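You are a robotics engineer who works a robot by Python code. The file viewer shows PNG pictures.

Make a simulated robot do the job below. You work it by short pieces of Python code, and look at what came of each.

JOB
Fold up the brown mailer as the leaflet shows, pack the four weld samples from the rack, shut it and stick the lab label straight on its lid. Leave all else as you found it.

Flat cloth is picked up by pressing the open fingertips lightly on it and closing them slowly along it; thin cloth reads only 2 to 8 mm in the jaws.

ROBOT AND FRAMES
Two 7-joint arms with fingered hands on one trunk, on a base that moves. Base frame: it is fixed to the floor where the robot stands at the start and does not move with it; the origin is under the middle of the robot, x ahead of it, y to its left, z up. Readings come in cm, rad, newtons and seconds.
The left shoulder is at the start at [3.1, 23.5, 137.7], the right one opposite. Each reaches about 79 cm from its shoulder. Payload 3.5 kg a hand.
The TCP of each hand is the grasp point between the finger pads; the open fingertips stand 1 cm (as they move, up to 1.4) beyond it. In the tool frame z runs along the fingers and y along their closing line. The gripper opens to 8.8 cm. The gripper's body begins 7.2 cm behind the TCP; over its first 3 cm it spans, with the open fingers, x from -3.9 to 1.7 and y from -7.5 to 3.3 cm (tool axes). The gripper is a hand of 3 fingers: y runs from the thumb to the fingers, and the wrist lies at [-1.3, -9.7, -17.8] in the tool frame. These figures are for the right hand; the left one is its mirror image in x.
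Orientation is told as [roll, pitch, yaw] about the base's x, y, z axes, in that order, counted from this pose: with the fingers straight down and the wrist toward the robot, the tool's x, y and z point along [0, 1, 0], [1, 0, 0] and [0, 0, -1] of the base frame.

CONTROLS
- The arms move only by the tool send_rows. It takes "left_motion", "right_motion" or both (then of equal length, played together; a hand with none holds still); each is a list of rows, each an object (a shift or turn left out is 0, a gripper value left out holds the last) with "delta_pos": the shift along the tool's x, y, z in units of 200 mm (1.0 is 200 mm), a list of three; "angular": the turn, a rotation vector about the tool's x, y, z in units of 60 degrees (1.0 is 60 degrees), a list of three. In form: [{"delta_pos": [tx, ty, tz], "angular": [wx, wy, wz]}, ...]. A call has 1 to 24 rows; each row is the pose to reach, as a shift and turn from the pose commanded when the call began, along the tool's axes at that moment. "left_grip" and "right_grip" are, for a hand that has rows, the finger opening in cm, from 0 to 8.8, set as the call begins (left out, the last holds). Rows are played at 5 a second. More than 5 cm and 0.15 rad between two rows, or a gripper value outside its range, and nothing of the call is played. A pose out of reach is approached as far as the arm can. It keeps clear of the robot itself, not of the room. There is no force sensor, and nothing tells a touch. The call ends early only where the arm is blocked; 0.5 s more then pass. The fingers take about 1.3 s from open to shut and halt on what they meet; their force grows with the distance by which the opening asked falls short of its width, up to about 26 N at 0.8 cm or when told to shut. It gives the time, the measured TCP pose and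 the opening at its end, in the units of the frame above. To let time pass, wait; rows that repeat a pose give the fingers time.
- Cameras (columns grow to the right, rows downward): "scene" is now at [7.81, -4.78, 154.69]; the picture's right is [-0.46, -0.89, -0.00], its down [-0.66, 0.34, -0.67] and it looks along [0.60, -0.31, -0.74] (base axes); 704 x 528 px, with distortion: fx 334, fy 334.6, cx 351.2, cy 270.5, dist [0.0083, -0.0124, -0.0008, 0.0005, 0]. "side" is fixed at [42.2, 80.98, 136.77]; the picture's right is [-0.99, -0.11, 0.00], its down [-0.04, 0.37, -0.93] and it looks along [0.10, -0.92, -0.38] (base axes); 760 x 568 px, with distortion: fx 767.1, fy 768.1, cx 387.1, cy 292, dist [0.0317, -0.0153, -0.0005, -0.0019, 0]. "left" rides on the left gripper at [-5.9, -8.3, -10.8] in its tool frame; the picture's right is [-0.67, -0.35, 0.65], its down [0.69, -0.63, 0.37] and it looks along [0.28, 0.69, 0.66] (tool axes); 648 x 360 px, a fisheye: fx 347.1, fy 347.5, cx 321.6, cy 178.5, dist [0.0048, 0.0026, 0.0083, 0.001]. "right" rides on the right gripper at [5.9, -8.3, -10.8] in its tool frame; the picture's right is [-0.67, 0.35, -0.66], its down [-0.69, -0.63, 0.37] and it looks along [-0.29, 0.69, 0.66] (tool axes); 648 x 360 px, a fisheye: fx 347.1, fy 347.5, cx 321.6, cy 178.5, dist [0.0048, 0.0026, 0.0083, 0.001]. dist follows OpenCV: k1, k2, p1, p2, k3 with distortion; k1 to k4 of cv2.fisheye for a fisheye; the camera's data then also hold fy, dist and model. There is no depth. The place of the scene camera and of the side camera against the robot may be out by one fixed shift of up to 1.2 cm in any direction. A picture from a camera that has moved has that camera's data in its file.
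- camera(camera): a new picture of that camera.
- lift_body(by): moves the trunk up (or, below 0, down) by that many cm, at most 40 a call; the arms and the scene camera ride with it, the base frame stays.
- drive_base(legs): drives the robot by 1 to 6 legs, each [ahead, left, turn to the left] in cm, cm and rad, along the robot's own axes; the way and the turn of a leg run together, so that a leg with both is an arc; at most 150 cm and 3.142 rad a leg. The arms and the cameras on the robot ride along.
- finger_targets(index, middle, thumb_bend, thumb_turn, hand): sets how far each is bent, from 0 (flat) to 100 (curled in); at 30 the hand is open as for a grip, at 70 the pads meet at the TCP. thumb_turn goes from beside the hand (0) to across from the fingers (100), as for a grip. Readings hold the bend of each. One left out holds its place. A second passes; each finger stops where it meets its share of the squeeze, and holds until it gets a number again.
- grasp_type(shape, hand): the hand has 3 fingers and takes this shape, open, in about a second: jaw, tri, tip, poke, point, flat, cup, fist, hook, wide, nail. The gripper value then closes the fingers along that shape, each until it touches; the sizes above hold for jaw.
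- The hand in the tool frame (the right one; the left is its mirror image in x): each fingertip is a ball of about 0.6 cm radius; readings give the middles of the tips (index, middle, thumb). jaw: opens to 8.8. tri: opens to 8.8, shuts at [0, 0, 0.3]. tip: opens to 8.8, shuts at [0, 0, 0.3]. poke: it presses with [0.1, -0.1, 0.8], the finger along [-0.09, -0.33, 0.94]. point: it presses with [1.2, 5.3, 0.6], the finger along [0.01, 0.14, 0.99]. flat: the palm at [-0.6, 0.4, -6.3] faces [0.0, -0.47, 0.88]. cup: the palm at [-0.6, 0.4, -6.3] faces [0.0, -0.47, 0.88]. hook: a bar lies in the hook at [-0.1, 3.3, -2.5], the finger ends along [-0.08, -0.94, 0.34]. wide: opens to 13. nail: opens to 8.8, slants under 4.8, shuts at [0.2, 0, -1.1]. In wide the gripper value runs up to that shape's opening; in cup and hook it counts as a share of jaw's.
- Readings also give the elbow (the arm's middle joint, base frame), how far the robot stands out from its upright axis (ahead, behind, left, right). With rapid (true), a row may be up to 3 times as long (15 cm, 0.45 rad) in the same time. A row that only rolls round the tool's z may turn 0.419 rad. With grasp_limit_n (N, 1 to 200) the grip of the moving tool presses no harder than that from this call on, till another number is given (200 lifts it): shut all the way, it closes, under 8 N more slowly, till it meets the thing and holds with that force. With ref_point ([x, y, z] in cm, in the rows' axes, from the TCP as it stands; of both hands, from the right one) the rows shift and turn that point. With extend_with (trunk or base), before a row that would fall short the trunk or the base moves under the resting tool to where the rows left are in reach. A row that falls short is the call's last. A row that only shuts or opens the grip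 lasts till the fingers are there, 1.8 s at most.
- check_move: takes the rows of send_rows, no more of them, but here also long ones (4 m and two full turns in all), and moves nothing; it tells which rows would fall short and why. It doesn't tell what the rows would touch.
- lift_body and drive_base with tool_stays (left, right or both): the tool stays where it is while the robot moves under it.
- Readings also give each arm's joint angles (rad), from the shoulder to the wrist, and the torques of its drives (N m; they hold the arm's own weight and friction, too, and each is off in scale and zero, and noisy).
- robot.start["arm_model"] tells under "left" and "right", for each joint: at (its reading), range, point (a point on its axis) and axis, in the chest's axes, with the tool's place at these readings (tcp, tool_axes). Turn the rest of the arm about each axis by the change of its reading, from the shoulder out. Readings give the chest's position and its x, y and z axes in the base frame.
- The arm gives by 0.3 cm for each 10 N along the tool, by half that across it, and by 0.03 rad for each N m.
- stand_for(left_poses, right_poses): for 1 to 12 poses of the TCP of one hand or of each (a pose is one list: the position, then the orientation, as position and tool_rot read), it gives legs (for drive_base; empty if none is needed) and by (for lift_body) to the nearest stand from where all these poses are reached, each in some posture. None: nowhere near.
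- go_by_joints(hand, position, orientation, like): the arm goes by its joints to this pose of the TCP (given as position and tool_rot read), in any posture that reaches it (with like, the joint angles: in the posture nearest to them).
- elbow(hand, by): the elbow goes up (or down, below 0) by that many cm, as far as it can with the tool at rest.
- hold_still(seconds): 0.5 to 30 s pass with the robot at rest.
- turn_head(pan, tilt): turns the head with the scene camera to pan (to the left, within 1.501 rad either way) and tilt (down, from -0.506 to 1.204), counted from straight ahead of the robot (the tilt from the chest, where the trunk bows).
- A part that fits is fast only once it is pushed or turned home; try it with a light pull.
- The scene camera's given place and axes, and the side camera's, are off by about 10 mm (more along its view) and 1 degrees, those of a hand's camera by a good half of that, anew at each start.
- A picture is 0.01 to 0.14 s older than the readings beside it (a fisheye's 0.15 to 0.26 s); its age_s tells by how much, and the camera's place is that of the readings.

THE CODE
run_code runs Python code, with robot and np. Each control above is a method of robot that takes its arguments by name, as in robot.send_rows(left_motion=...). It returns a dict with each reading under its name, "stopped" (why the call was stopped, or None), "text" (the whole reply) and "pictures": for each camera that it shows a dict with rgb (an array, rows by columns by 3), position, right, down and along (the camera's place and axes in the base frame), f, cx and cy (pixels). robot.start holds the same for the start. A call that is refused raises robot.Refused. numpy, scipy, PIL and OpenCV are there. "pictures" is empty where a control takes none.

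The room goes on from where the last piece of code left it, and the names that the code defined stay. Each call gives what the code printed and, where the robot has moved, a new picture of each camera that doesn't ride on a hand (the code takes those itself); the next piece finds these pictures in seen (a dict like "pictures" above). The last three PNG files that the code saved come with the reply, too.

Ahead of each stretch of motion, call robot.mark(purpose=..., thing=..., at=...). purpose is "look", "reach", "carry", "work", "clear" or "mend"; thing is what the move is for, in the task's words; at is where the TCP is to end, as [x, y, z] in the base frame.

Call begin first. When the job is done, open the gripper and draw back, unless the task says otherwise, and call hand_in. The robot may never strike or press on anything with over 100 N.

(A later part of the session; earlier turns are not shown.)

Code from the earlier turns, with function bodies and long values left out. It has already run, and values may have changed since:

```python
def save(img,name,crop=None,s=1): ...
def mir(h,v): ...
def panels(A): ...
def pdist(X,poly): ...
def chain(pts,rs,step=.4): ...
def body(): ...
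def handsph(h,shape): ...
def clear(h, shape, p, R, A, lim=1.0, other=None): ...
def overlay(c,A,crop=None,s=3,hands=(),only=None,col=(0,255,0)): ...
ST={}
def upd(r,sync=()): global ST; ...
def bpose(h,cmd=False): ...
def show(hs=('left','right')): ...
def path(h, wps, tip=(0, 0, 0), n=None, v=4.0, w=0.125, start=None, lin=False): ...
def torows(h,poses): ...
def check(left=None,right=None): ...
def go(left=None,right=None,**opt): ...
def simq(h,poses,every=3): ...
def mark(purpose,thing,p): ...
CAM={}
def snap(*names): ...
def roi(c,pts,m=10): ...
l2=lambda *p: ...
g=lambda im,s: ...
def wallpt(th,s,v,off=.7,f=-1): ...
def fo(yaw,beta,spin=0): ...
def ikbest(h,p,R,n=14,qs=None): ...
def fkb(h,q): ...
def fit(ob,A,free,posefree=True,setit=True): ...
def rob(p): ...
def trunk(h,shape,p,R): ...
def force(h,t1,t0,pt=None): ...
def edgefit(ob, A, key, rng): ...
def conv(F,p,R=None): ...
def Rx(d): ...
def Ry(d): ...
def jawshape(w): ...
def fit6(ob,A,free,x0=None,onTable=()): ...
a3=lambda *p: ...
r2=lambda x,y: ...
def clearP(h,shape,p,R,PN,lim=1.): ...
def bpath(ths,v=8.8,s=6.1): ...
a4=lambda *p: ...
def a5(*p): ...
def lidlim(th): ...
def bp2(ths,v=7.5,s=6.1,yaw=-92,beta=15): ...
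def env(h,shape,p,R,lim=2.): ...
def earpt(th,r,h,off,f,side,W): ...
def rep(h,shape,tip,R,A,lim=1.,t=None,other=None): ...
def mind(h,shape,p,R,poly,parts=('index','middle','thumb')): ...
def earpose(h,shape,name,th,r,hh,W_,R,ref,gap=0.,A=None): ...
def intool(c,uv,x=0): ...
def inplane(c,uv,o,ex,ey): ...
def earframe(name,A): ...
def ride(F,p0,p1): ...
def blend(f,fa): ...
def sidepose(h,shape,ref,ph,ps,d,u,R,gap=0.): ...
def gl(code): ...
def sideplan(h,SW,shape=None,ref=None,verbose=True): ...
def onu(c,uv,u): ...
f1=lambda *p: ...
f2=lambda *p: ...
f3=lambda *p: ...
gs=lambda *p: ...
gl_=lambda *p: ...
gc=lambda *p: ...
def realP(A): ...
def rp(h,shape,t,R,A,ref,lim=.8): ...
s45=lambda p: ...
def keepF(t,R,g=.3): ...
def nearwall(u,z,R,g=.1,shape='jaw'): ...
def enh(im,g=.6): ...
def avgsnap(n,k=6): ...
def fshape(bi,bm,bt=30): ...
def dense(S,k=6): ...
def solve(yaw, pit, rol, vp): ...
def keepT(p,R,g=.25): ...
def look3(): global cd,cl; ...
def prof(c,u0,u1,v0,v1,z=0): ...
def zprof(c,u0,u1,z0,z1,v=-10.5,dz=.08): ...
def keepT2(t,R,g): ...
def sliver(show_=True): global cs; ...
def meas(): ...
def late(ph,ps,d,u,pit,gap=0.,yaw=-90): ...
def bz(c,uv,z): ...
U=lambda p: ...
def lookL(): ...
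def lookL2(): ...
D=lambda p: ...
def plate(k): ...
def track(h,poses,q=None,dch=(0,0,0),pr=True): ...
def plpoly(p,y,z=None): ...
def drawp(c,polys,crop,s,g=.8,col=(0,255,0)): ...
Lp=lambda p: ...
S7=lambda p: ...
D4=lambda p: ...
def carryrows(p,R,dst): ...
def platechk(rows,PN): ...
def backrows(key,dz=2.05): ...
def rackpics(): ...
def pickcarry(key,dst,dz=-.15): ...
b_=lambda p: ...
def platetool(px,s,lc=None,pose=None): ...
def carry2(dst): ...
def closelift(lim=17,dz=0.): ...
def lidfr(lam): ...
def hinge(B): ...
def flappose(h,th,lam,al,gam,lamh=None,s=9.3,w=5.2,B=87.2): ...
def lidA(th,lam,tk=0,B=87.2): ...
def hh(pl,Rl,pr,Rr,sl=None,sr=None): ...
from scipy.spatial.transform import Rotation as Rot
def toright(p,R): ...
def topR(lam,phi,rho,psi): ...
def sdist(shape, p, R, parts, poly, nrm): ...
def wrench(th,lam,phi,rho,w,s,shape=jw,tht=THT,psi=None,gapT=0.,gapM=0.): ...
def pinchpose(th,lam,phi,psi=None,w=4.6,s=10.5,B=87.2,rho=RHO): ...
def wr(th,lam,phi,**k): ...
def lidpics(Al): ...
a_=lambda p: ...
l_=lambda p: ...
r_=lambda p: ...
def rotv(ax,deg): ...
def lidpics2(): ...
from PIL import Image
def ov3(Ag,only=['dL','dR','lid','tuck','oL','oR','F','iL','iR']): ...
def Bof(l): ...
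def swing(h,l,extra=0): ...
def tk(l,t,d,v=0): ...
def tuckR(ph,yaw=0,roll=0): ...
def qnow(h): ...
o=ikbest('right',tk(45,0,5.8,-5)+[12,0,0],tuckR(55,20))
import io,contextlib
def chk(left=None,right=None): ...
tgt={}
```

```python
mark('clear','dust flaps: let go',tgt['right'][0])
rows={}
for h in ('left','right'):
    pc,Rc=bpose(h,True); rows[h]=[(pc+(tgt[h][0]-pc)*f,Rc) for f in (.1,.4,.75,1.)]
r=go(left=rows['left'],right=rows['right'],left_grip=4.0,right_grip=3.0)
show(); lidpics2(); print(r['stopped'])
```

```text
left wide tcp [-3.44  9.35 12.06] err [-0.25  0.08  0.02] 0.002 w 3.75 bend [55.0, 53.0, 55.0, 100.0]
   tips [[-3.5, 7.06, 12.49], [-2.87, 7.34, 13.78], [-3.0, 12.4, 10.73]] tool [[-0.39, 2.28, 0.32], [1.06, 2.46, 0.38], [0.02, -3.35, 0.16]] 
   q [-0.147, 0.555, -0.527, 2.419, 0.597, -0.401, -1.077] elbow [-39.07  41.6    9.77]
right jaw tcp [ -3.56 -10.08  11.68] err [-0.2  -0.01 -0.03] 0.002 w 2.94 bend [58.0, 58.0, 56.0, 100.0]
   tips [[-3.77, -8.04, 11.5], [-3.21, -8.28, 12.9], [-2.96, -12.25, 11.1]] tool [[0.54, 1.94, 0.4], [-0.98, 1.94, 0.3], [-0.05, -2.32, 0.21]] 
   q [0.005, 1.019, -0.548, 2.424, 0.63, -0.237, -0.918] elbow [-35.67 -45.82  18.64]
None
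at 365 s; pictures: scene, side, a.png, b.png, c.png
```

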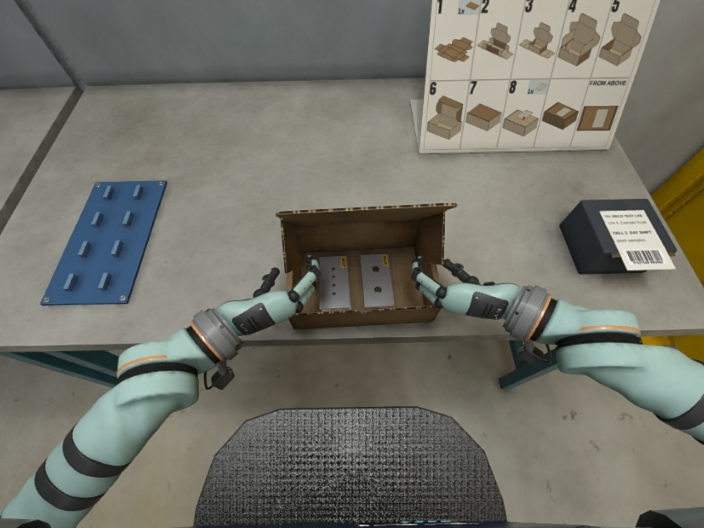

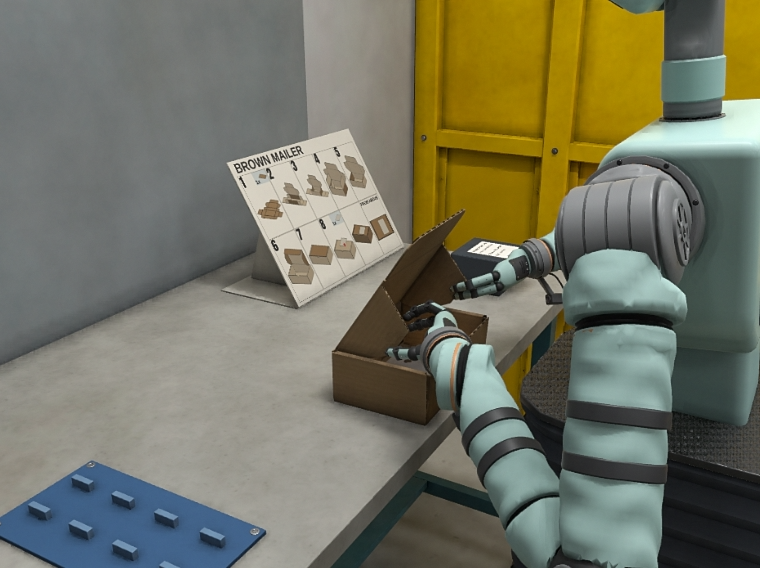

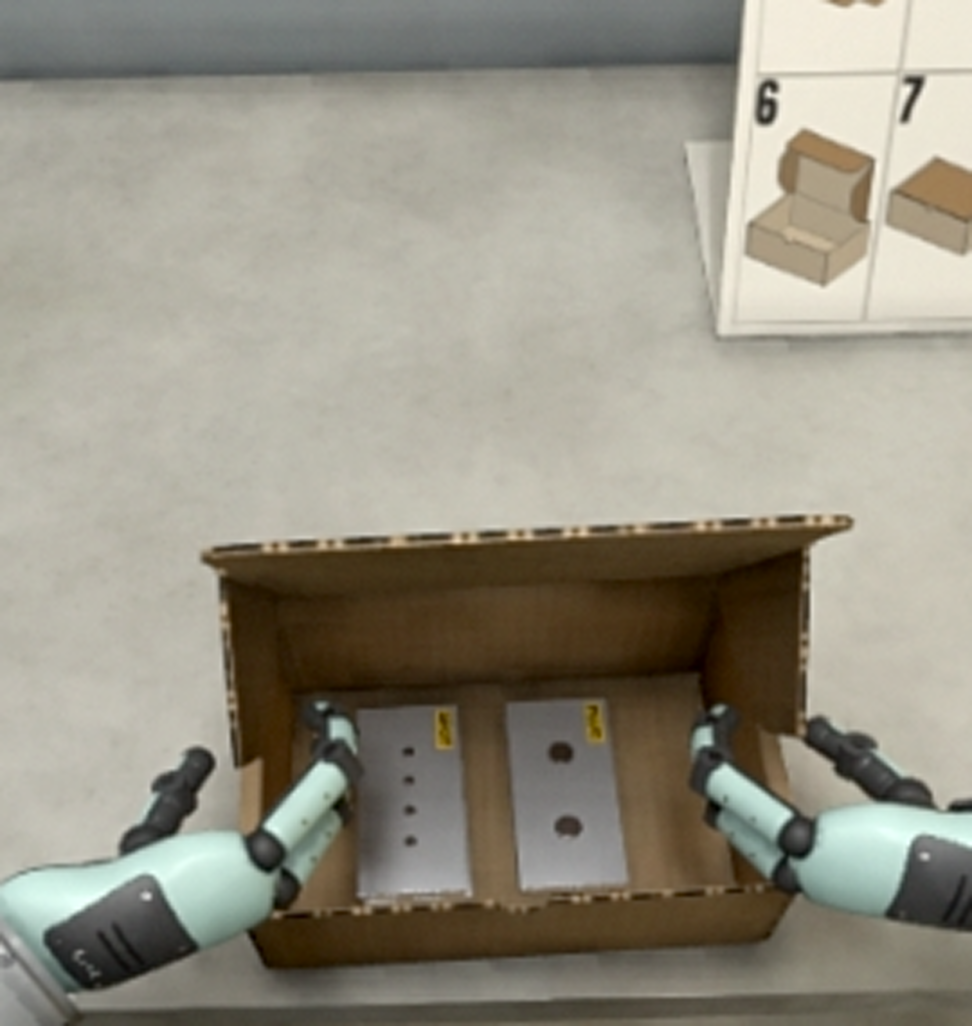

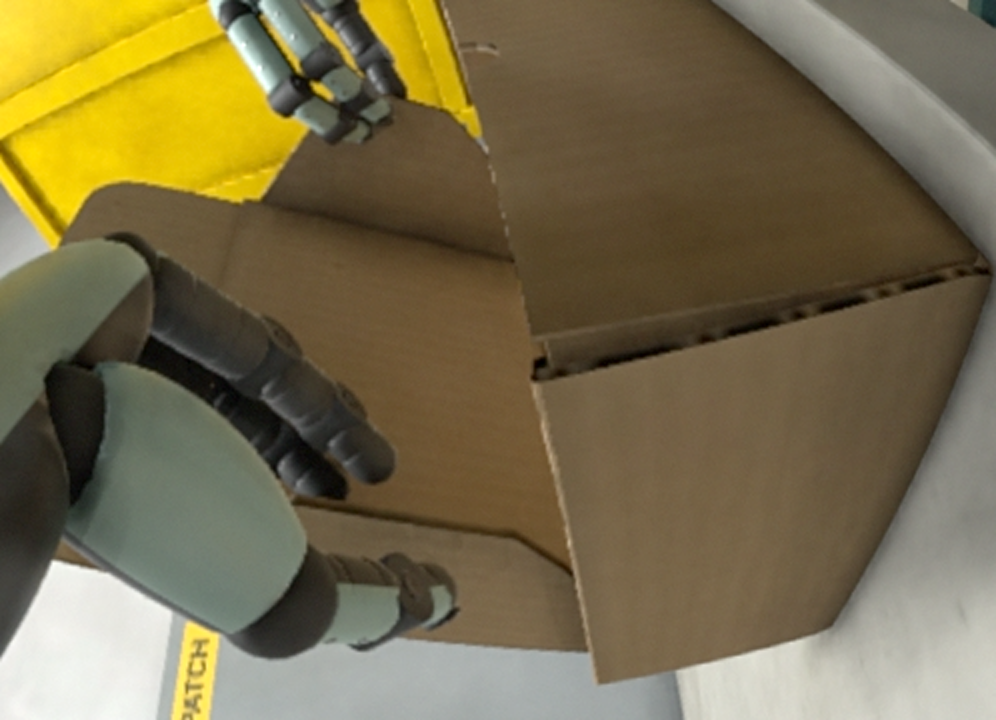

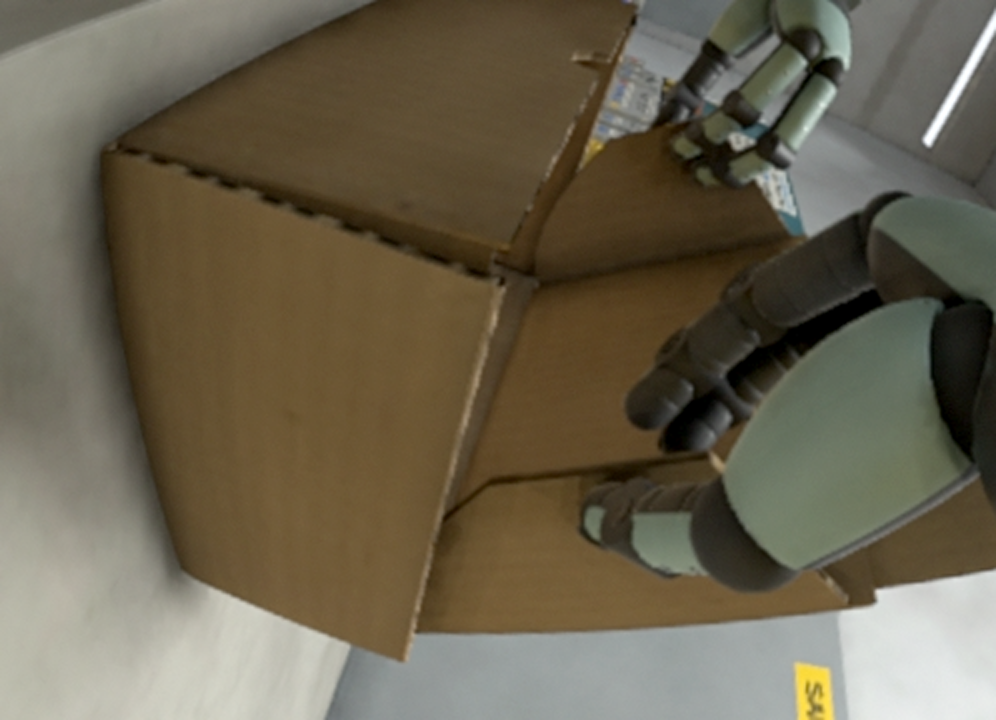

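```python
prev=CAM['side']['rgb'].copy(); prevs=CAM['scene']['rgb'].copy()
lidpics2()
Ag=lidA(89,34,-5,88.5)
Image.fromarray(overlay(CAM['scene'],Ag,(250,170,480,345),4.2,only=['dL','dR','lid','tuck','oL','oR','F'])).save('a.png')
Image.fromarray(overlay(CAM['side'],Ag,(310,190,520,440),4,only=['dL','lid','tuck','oL','F'])).save('b.png')
save(np.hstack([enh(prev,.75)[190:440,310:520],enh(CAM['side']['rgb'],.75)[190:440,310:520]]),'c.png',None,3)
```

```text
at 365 s; pictures: a.png, b.png, c.png
```

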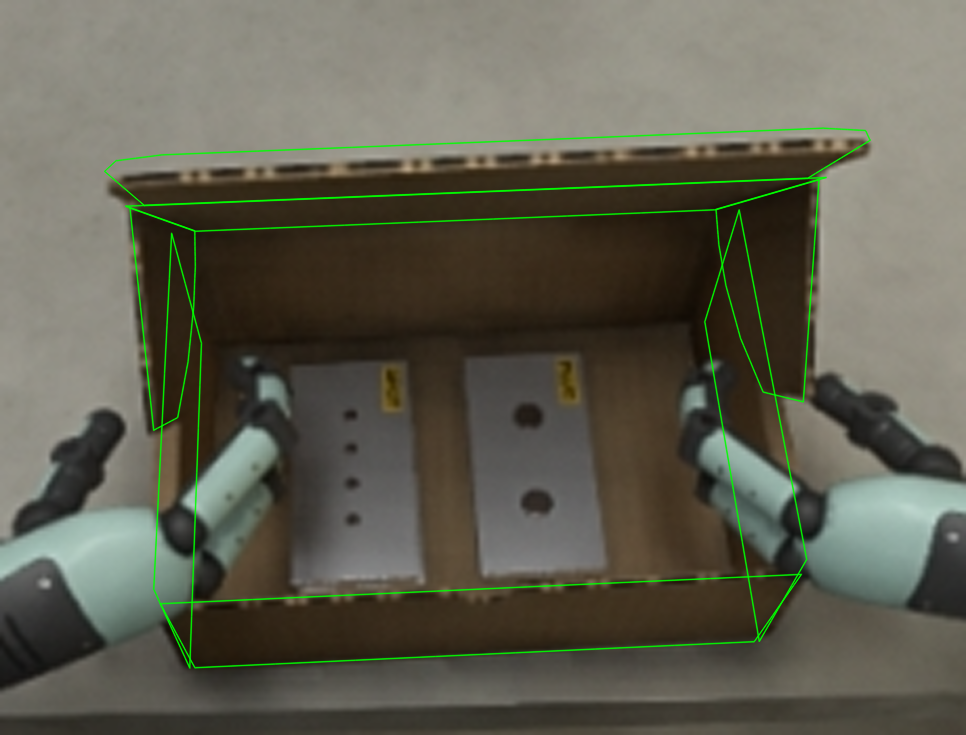

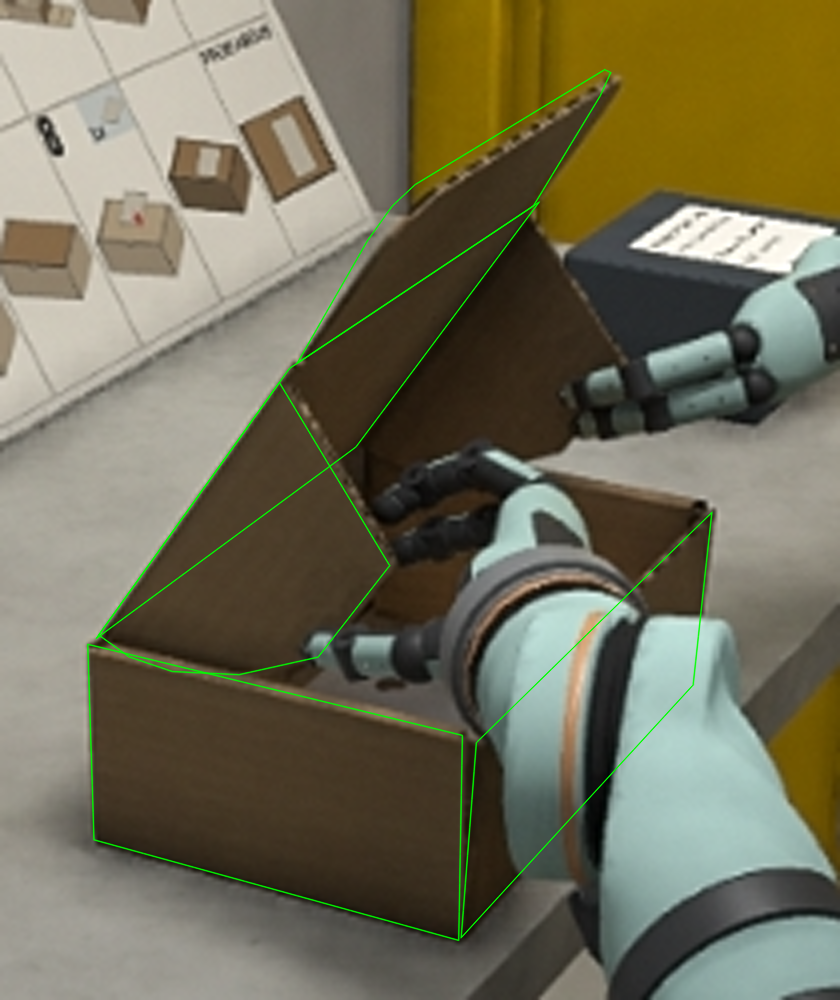

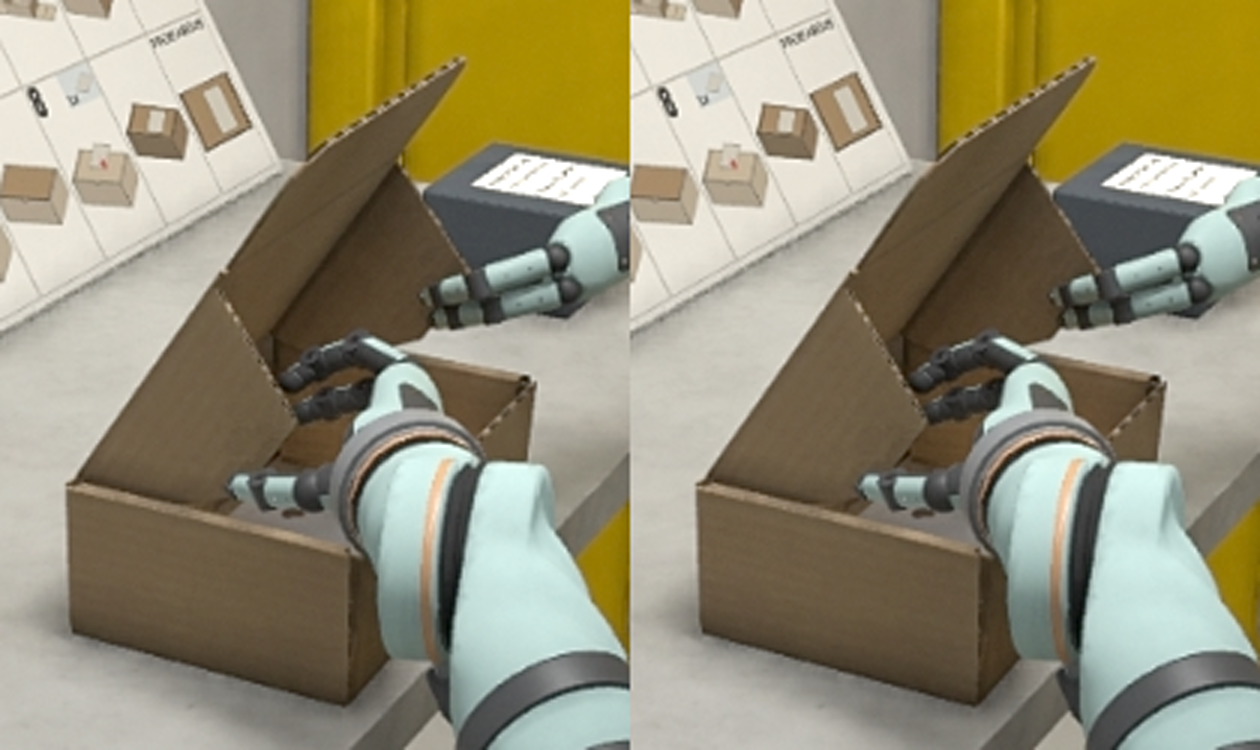

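```python
mark('clear','dust flaps: draw the hands out, step back for the tuck',bpose('right')[0]+[-18,0,0])
r=robot.drive_base(legs=[[-18,0,0]]); upd(r,sync=('left','right')); print(r['stopped'],ST['robot x, y, heading'],ST['clock'])
show(); avgsnap('scene',3); snap('side','left','right')
Ag=lidA(88,34.5,1,88.5)
Image.fromarray(overlay(CAM['scene'],Ag,(250,110,480,300),4.2,only=['dL','dR','lid','tuck','oL','oR','F'])).save('a.png')
Image.fromarray(overlay(CAM['side'],Ag,(310,190,520,440),4,only=['dL','lid','tuck','oL','F'])).save('b.png')
save(np.vstack([enh(overlay(CAM[h],Ag,(0,0,648,360),1.5,only=['lid','tuck','oL','oR','F']),.75) for h in ('left','right')]),'c.png',None,1)
```

```text
None [-2.51, -0.78, -0.404] 367.4
left wide tcp [-21.2    9.83  12.03] err [0. 0. 0.] 0.000 w 4.05 bend [52.0, 52.0, 51.0, 100.0]
   tips [[-21.28, 7.3, 12.46], [-20.77, 7.71, 13.72], [-20.81, 12.22, 10.9]] tool [[-0.48, 2.5, 0.35], [0.94, 2.57, 0.29], [-0.04, -2.66, 0.2]] 
   q [-0.147, 0.557, -0.525, 2.421, 0.597, -0.401, -1.077] elbow [-56.99  42.55  10.01]
right jaw tcp [-21.28  -9.57  11.62] err [0. 0. 0.] 0.000 w 2.99 bend [58.0, 57.0, 57.0, 100.0]
   tips [[-21.58, -7.5, 11.55], [-20.98, -7.62, 12.85], [-20.65, -11.58, 10.96]] tool [[0.49, 2.01, 0.28], [-0.95, 2.1, 0.29], [0.03, -2.19, 0.3]] 
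   q [0.005, 1.019, -0.548, 2.424, 0.63, -0.237, -0.918] elbow [-53.62 -45.56  18.79]
at 367 s; pictures: scene, side, a.png, b.png, c.png
```

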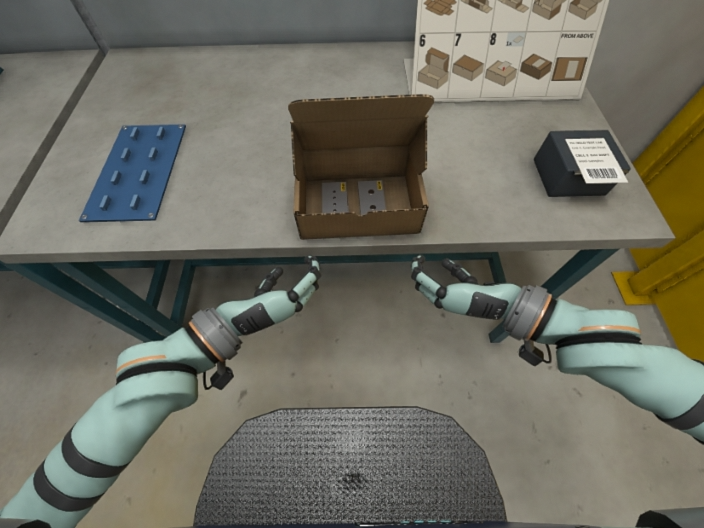

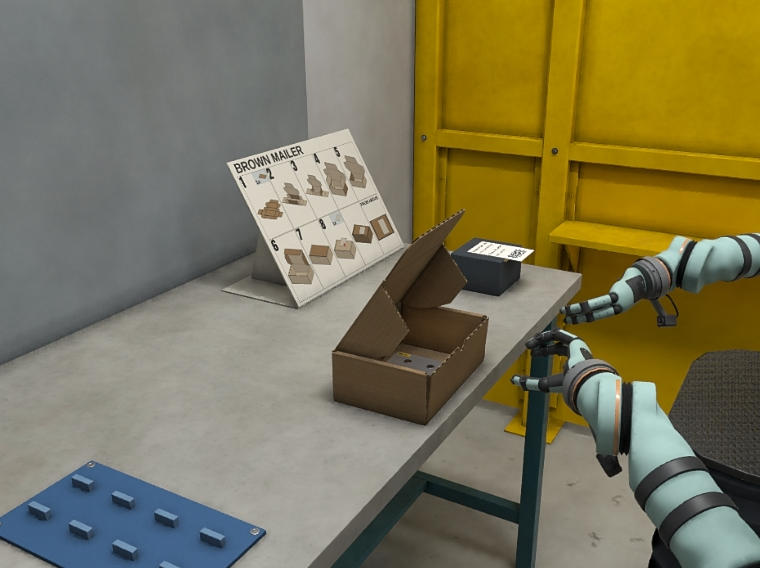

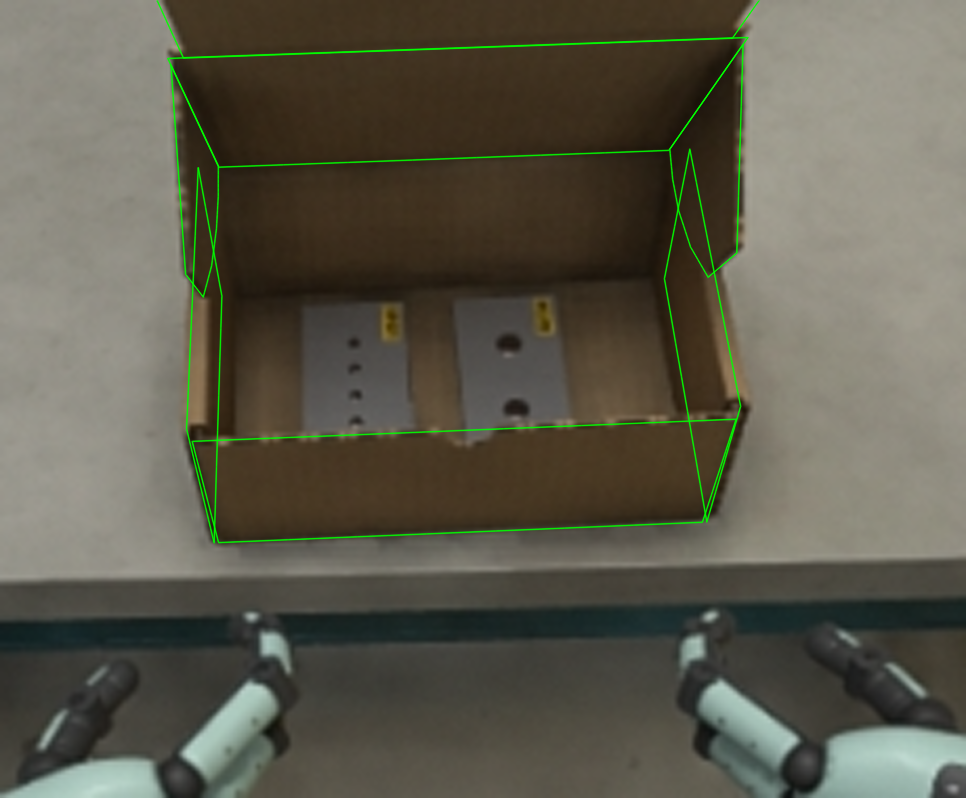

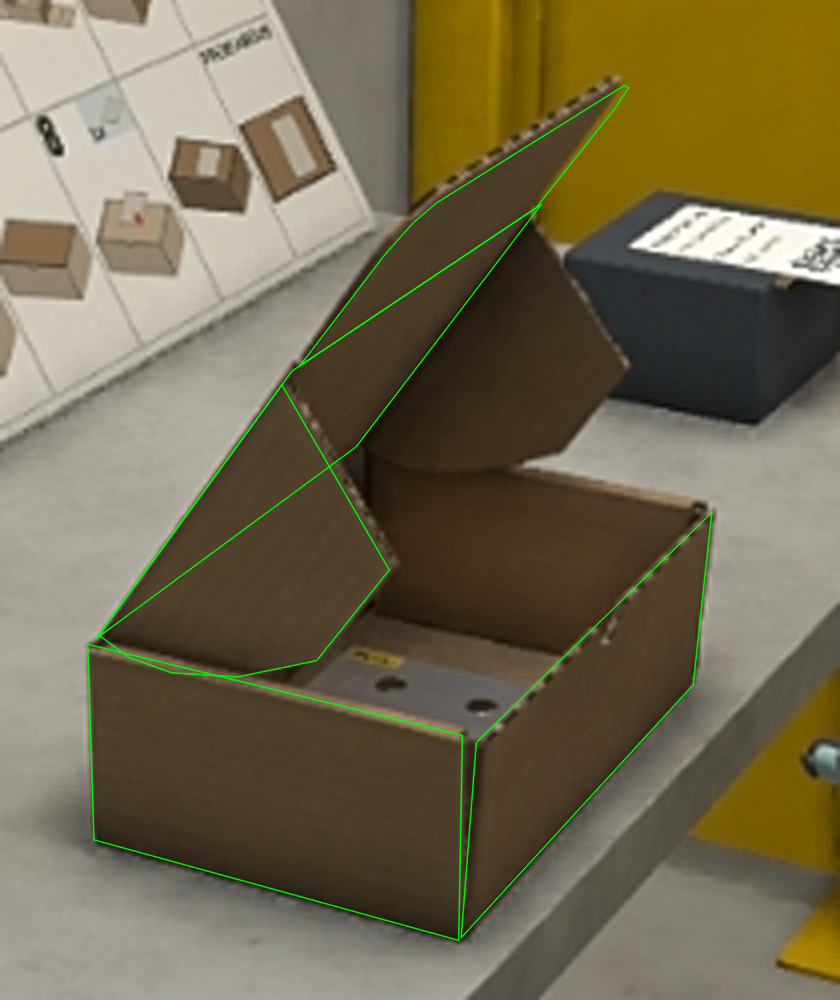

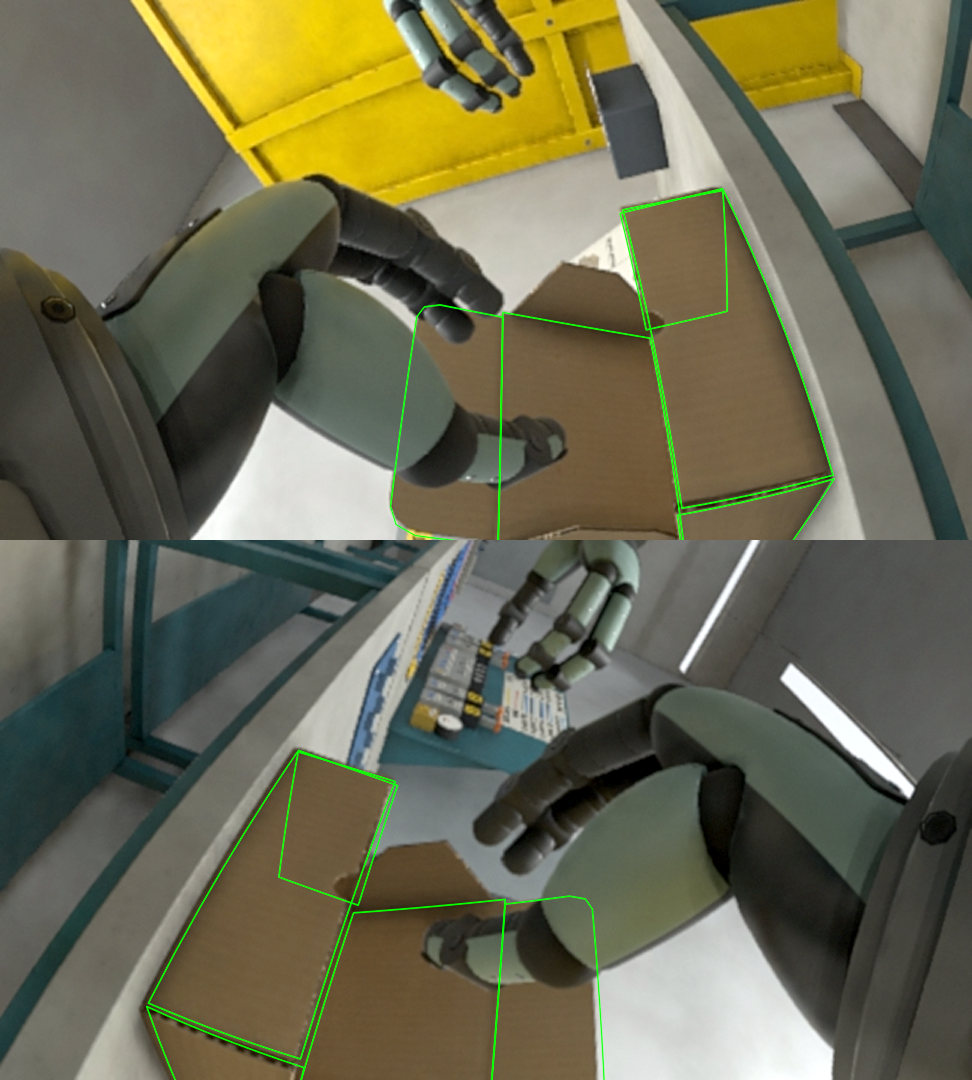

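```python
Ag=lidA(88,33.5,-1,88.5)
Image.fromarray(overlay(CAM['scene'],Ag,(270,80,450,250),5.4,only=['dL','dR','lid','tuck','oL','oR','F'])).save('a.png')
Image.fromarray(overlay(CAM['side'],Ag,(310,190,520,440),4,only=['dL','dR','lid','tuck','oL','F'])).save('b.png')
HB=hinge(88.5)
print(handsph('right',fshape(70,70,0))['thumb'][-3:].round(1))
for yaw in (0,12):
    seq=[(33.5,-1,10,46),(33.5,-1,5.8,48),(46,15,5.8,60),(48,40,5.8,72),(48,68,5.8,85),(49,88,5.4,80),(50,105,5.0,74),(66,105,4.8,70)]
    ps=[(tk(l,t,d,-5.5),tuckR(ph,yaw)) for l,t,d,ph in seq]
    print(yaw,chk(right=ps))
    track('right',path('right',[(ps[0][0],ps[0][1],4)])[-1:]+ps[1:],q=np.array([0.3,.8,-.5,2.2,0.3,-.7,0.5]))
```

```text
[[ 0.  -7.8 -0.5  0.6]
 [ 0.  -8.  -0.2  0.6]
 [ 0.  -8.2 -0.   0.6]]
0 every row is in reach
[-5.6 -5.5 28.2] [ 0.61  0.06 -0.4   2.26  0.05 -1.64  0.92] e 0.00 margin 0.25 elb [-36. -19.  10.]
[-3.4 -5.5 24.7] [ 0.56  0.15 -0.45  2.16 -0.07 -1.43  1.  ] e 0.01 margin 0.35 elb [-37. -22.  10.]
[-7.8 -5.5 20.6] [ 0.32  0.25 -0.63  2.2  -0.58 -1.11  1.23] e 0.01 margin 0.31 elb [-45. -26.   7.]
[-8.8 -5.5 17.6] [ 0.21  0.29 -0.69  2.05 -1.17 -0.91  1.65] e 0.01 margin 0.46 elb [-48. -27.   7.]
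[-8.2 -5.5 14.9] [ 0.24  0.3  -0.74  1.78 -1.65 -1.04  2.23] e 0.00 margin 0.70 elb [-47. -27.   7.]
[-6.9 -5.5 13.3] [ 0.25  0.28 -0.72  1.76 -1.58 -0.98  2.16] e 0.00 margin 0.68 elb [-47. -27.   7.]
[-5.5 -5.5 12.5] [ 0.25  0.25 -0.67  1.78 -1.46 -0.88  1.99] e 0.01 margin 0.65 elb [-47. -26.   7.]
[-6.2 -5.5  8.9] [ 0.22  0.24 -0.69  1.74 -1.45 -0.88  2.02] e 0.00 margin 0.65 elb [-48. -26.   7.]
12 every row is in reach
[-5.6 -5.5 28.2] [ 0.58  0.18 -0.33  2.3   0.27 -1.5   0.99] e 0.01 margin 0.21 elb [-37. -23.  10.]
[-3.4 -5.5 24.7] [ 0.53  0.25 -0.38  2.19  0.12 -1.26  1.  ] e 0.01 margin 0.32 elb [-38. -25.  10.]
[-7.8 -5.5 20.6] [ 0.24  0.27 -0.5   2.23 -0.42 -0.82  1.09] e 0.01 margin 0.29 elb [-47. -27.   7.]
[-8.8 -5.5 17.6] [ 0.01  0.04 -0.39  2.07 -1.31 -0.21  1.41] e 0.02 margin 0.44 elb [-54. -20.   6.]
[-8.2 -5.5 14.9] [ 0.17  0.31 -0.61  1.81 -1.97 -0.75  2.5 ] e 0.00 margin 0.50 elb [-49. -28.   7.]
[-6.9 -5.5 13.3] [ 0.18  0.28 -0.58  1.78 -1.92 -0.66  2.42] e 0.00 margin 0.58 elb [-49. -27.   7.]
[-5.5 -5.5 12.5] [ 0.17  0.21 -0.5   1.8  -1.82 -0.49  2.24] e 0.00 margin 0.61 elb [-49. -25.   6.]
[-6.2 -5.5  8.9] [ 0.13  0.21 -0.52  1.75 -1.82 -0.51  2.27] e 0.00 margin 0.61 elb [-50. -25.   6.]
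at 367 s; pictures: scene, side, a.png, b.png
```

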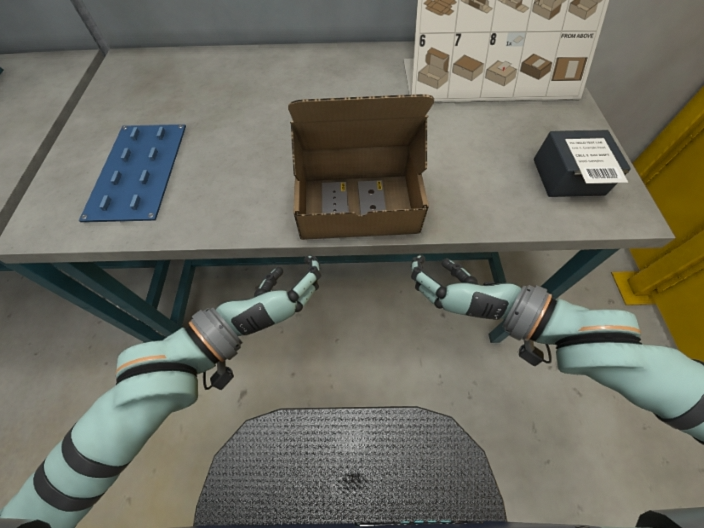

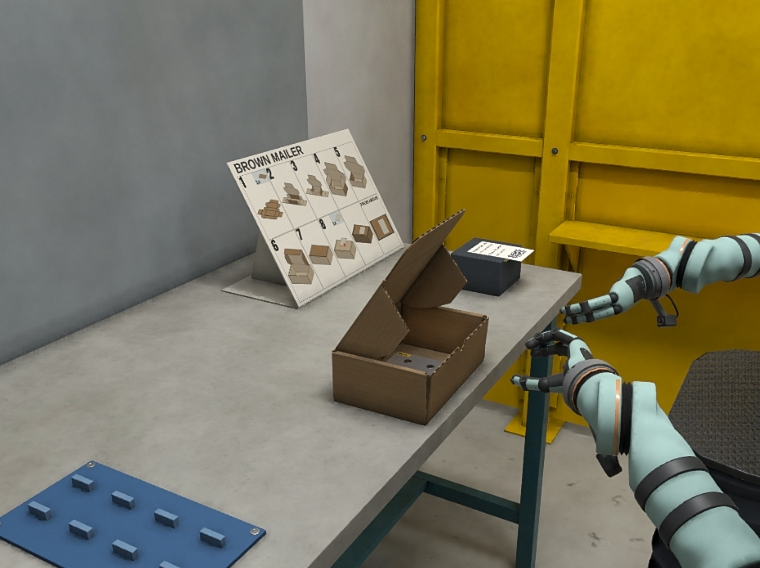

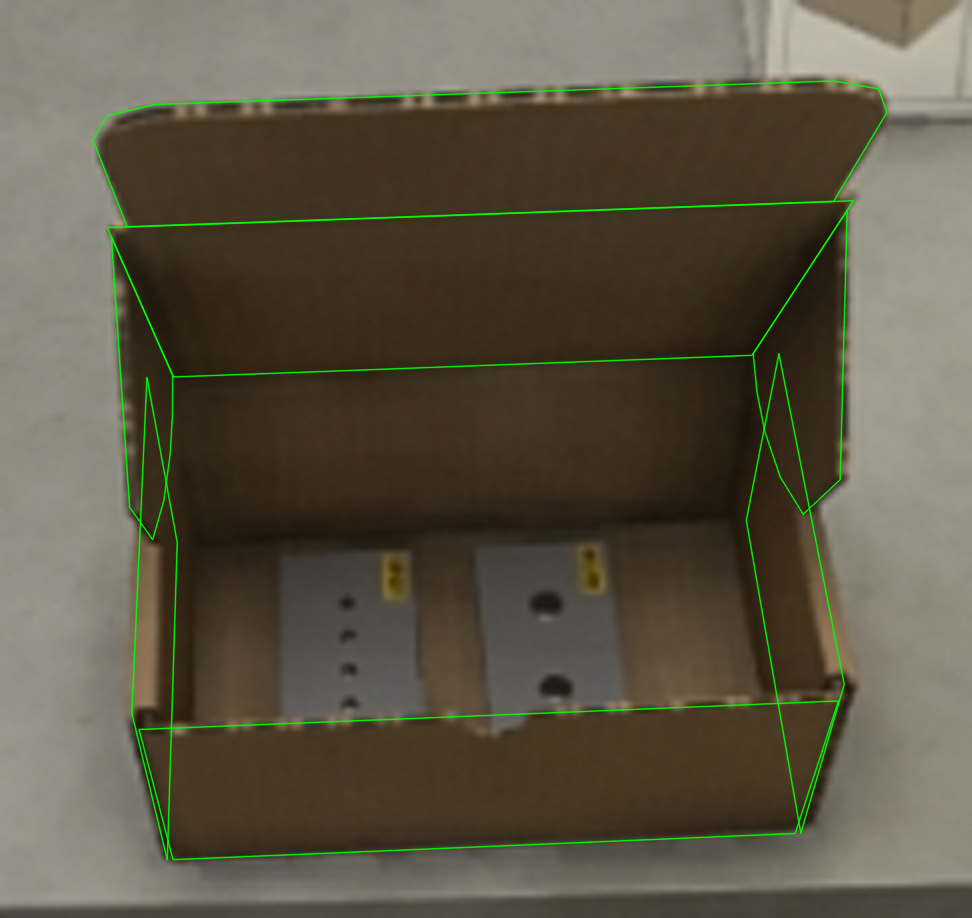

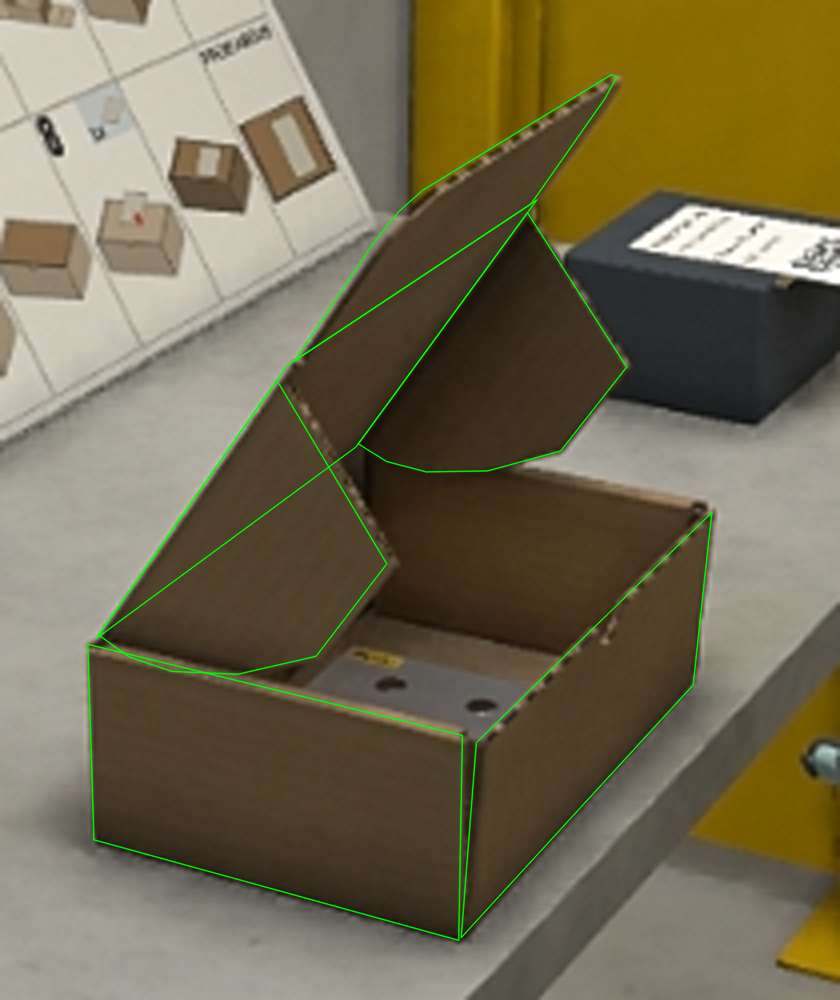

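```python
VT=-5.5; YW=5
R1=tuckR(48,YW); n34=lidfr(34)[1]; refp=np.array([-.1,0,.05])
pin=tk(34,-1,5.75,VT)+.45*n34
wps=[(np.array([-14.5,-7,25.5]),tuckR(55,YW+5,-12),4.),(tk(34,-1,10.3,VT)+.6*n34+[-.6,0,0],R1,2.5),(pin,R1,1.3)]
ps=path('right',wps,tip=refp); print(len(ps),chk(right=ps))
PN=realP(lidA(88,34,-1,88.5))
for p,R in ps[5:]: print(p.round(1),clearP('right',jawshape(3.0),p,R,PN,1.))
_=track('right',ps,q=qnow('right'))
```

```text
18 right hand would fall short: row 3, 4, 5, 6, 7, 8, 9, 10, 11, 12, 13, 14, 15, 16, 17, 18 (row 3: joint 4 at its end (1 is at the shoulder); short by 0.6 cm and 0.052 rad; another posture of the arm reaches the last pose; with extend_with the robot looks for a place from which the rows are in reach)
[-18.9  -8.4  20.5] []
[-18.1  -8.1  21.7] []
[-17.3  -7.8  22.8] []
[-16.3  -7.5  23.9] []
[-15.3  -7.1  24.9] []
[-14.1  -6.8  25.8] []
[-11.9  -6.2  26.8] []
[-9.2 -5.7 27.7] []
[-7.2 -5.4 28.1] []
[-6.  -5.4 27.8] []
[-5.  -5.4 27.1] []
[-4.2 -5.4 26. ] []
[-3.9 -5.4 24.3] ['index-tuck 0.9', 'middle-tuck 1.0']
[-21.2  -9.5  13.3] [-0.05  0.95 -0.47  2.45  0.65 -0.26 -0.86] e 0.00 margin 0.06 elb [-55. -44.  17.]
[-21.   -9.3  14.9] [-0.09  0.86 -0.41  2.48  0.67 -0.33 -0.78] e 0.01 margin 0.03 elb [-56. -42.  15.]
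[-20.7  -9.1  16.4] [-0.24 -0.03 -0.01  2.48  1.44 -1.18 -1.39] e 0.48 margin 0.03 elb [-61. -19.   7.]
[-20.2  -8.9  17.8] [-0.23 -0.11  0.    2.48  1.41 -1.18 -1.32] e 1.09 margin 0.03 elb [-61. -17.   7.]
[-19.6  -8.6  19.2] [-0.22 -0.2   0.    2.48  1.36 -1.18 -1.25] e 1.62 margin 0.03 elb [-60. -14.   7.]
[-18.9  -8.4  20.5] [-0.2  -0.31  0.    2.48  1.3  -1.19 -1.19] e 2.05 margin 0.03 elb [-59. -11.   8.]
[-18.1  -8.1  21.7] [-0.19 -0.38 -0.03  2.48  1.2  -1.15 -1.11] e 2.34 margin 0.02 elb [-58.  -9.   8.]
[-17.3  -7.8  22.8] [-0.17 -0.38 -0.09  2.48  1.03 -1.05 -0.96] e 2.49 margin 0.02 elb [-58.  -9.   8.]
[-16.3  -7.5  23.9] [-0.13 -0.38 -0.16  2.48  0.82 -0.97 -0.77] e 2.47 margin 0.02 elb [-57.  -9.   8.]
[-15.3  -7.1  24.9] [-0.08 -0.38 -0.22  2.48  0.57 -0.93 -0.52] e 2.23 margin 0.02 elb [-56.  -9.   8.]
[-14.1  -6.8  25.8] [-0.01 -0.38 -0.26  2.48  0.33 -0.98 -0.24] e 1.75 margin 0.02 elb [-54.  -8.   8.]
[-11.9  -6.2  26.8] [ 0.14 -0.38 -0.27  2.48  0.19 -1.17  0.01] e 0.15 margin 0.02 elb [-50.  -8.   8.]
[-9.2 -5.7 27.7] [ 0.28 -0.38 -0.24  2.4   0.07 -1.24  0.18] e 0.00 margin 0.02 elb [-47.  -8.   9.]
[-7.2 -5.4 28.1] [ 0.38 -0.38 -0.22  2.32 -0.02 -1.3   0.32] e 0.00 margin 0.02 elb [-44.  -8.  10.]
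[-6.  -5.4 27.8] [ 0.41 -0.37 -0.19  2.28 -0.02 -1.28  0.32] e 0.00 margin 0.03 elb [-43.  -8.  10.]
[-5.  -5.4 27.1] [ 0.42 -0.35 -0.17  2.24 -0.02 -1.24  0.32] e 0.00 margin 0.05 elb [-43.  -9.  10.]
[-4.2 -5.4 26. ] [ 0.41 -0.33 -0.17  2.21 -0.03 -1.18  0.33] e 0.00 margin 0.07 elb [-43.  -9.   9.]
[-3.9 -5.4 24.3] [ 0.37 -0.31 -0.18  2.18 -0.04 -1.12  0.34] e 0.00 margin 0.09 elb [-44. -10.   9.]
at 367 s; pictures: scene, side
```

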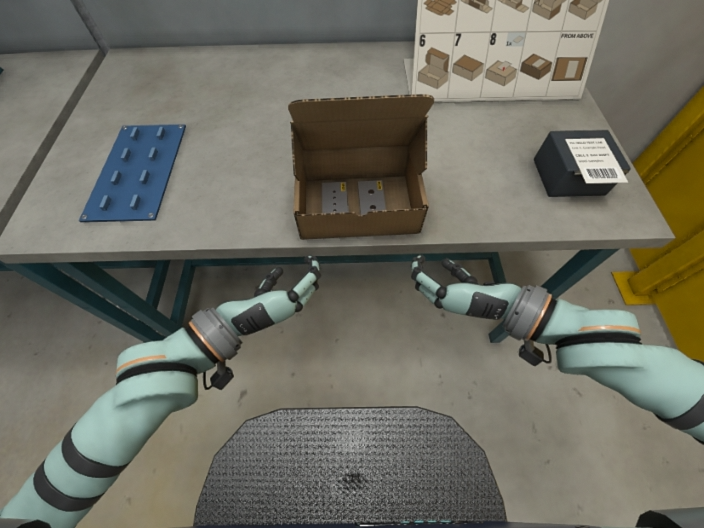

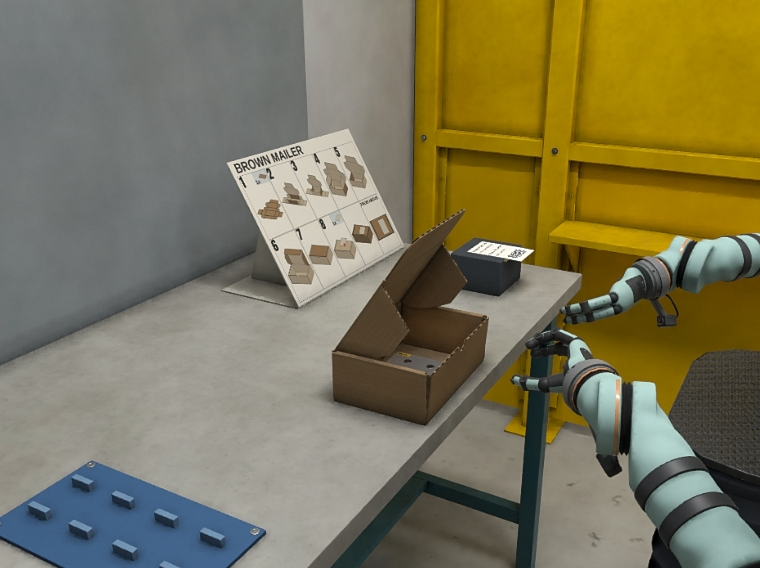

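```python
Rc=bpose('right',True)[1]
from scipy.spatial.transform import Slerp
def sl(Ra,Rb,f): return Slerp([0,1],Rot.from_matrix([Ra,Rb]))(f).as_matrix()
wps=[(np.array([-13.,-7.8,17.5]),sl(Rc,R1,.42),4.),(np.array([-9.3,-6.2,25.3]),sl(Rc,R1,.85),4.),(tk(34,-1,10.,VT)+.6*n34+[-.4,0,0],R1,2.5),(pin,R1,1.3)]
ps=path('right',wps,tip=refp); print(len(ps),chk(right=ps))
for p,R in ps[3:]: print(p.round(1),clearP('right',jawshape(3.0),p,R,PN,1.5))
_=track('right',ps,q=qnow('right'))
```

```text
16 every row is in reach
[-14.5  -8.1  15.9] []
[-13.3  -7.8  17.2] []
[-12.4  -7.5  18.5] []
[-11.8  -7.2  19.9] []
[-11.2  -6.9  21.5] []
[-10.6  -6.6  23. ] []
[-9.9 -6.3 24.5] []
[-8.9 -5.9 26. ] []
[-7.3 -5.5 27.6] []
[-6.2 -5.4 27.8] []
[-5.3 -5.4 27.4] ['thumb-tuck 1.5']
[-4.5 -5.4 26.3] ['thumb-tuck 1.2']
[-3.9 -5.4 24.3] ['index-tuck 0.9', 'middle-tuck 1.0']
[-19.3  -9.2  12.6] [ 0.01  0.92 -0.5   2.39  0.66 -0.28 -0.85] e 0.00 margin 0.12 elb [-53. -44.  17.]
[-17.5  -8.8  13.7] [ 0.02  0.8  -0.44  2.38  0.67 -0.36 -0.78] e 0.00 margin 0.14 elb [-53. -41.  14.]
[-15.9  -8.5  14.8] [ 0.03  0.67 -0.39  2.37  0.67 -0.45 -0.7 ] e 0.00 margin 0.15 elb [-53. -38.  12.]
[-14.5  -8.1  15.9] [ 0.04  0.53 -0.34  2.36  0.65 -0.55 -0.61] e 0.00 margin 0.15 elb [-53. -35.   9.]
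[-13.3  -7.8  17.2] [ 0.05  0.39 -0.3   2.36  0.62 -0.65 -0.53] e 0.00 margin 0.15 elb [-53. -31.   8.]
[-12.4  -7.5  18.5] [ 0.06  0.25 -0.27  2.37  0.57 -0.76 -0.44] e 0.00 margin 0.14 elb [-52. -27.   6.]
[-11.8  -7.2  19.9] [ 0.08  0.11 -0.25  2.39  0.51 -0.86 -0.36] e 0.00 margin 0.12 elb [-52. -23.   6.]
[-11.2  -6.9  21.5] [ 0.1  -0.03 -0.24  2.4   0.44 -0.96 -0.28] e 0.00 margin 0.11 elb [-51. -19.   6.]
[-10.6  -6.6  23. ] [ 0.13 -0.16 -0.22  2.41  0.36 -1.04 -0.2 ] e 0.00 margin 0.10 elb [-50. -15.   6.]
[-9.9 -6.3 24.5] [ 0.17 -0.3  -0.21  2.4   0.27 -1.11 -0.14] e 0.00 margin 0.10 elb [-49. -11.   8.]
[-8.9 -5.9 26. ] [ 0.24 -0.38 -0.21  2.38  0.14 -1.17 -0.  ] e 0.00 margin 0.02 elb [-48.  -8.   9.]
[-7.3 -5.5 27.6] [ 0.35 -0.38 -0.21  2.33  0.02 -1.26  0.22] e 0.01 margin 0.02 elb [-45.  -8.   9.]
[-6.2 -5.4 27.8] [ 0.4  -0.38 -0.19  2.29 -0.02 -1.27  0.31] e 0.00 margin 0.02 elb [-44.  -8.  10.]
[-5.3 -5.4 27.4] [ 0.42 -0.37 -0.17  2.25 -0.02 -1.24  0.31] e 0.00 margin 0.03 elb [-43.  -8.  10.]
[-4.5 -5.4 26.3] [ 0.41 -0.35 -0.17  2.22 -0.02 -1.19  0.32] e 0.00 margin 0.05 elb [-43.  -9.  10.]
[-3.9 -5.4 24.3] [ 0.37 -0.32 -0.18  2.18 -0.04 -1.11  0.32] e 0.00 margin 0.08 elb [-44. -10.   9.]
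at 367 s; pictures: scene, side
```

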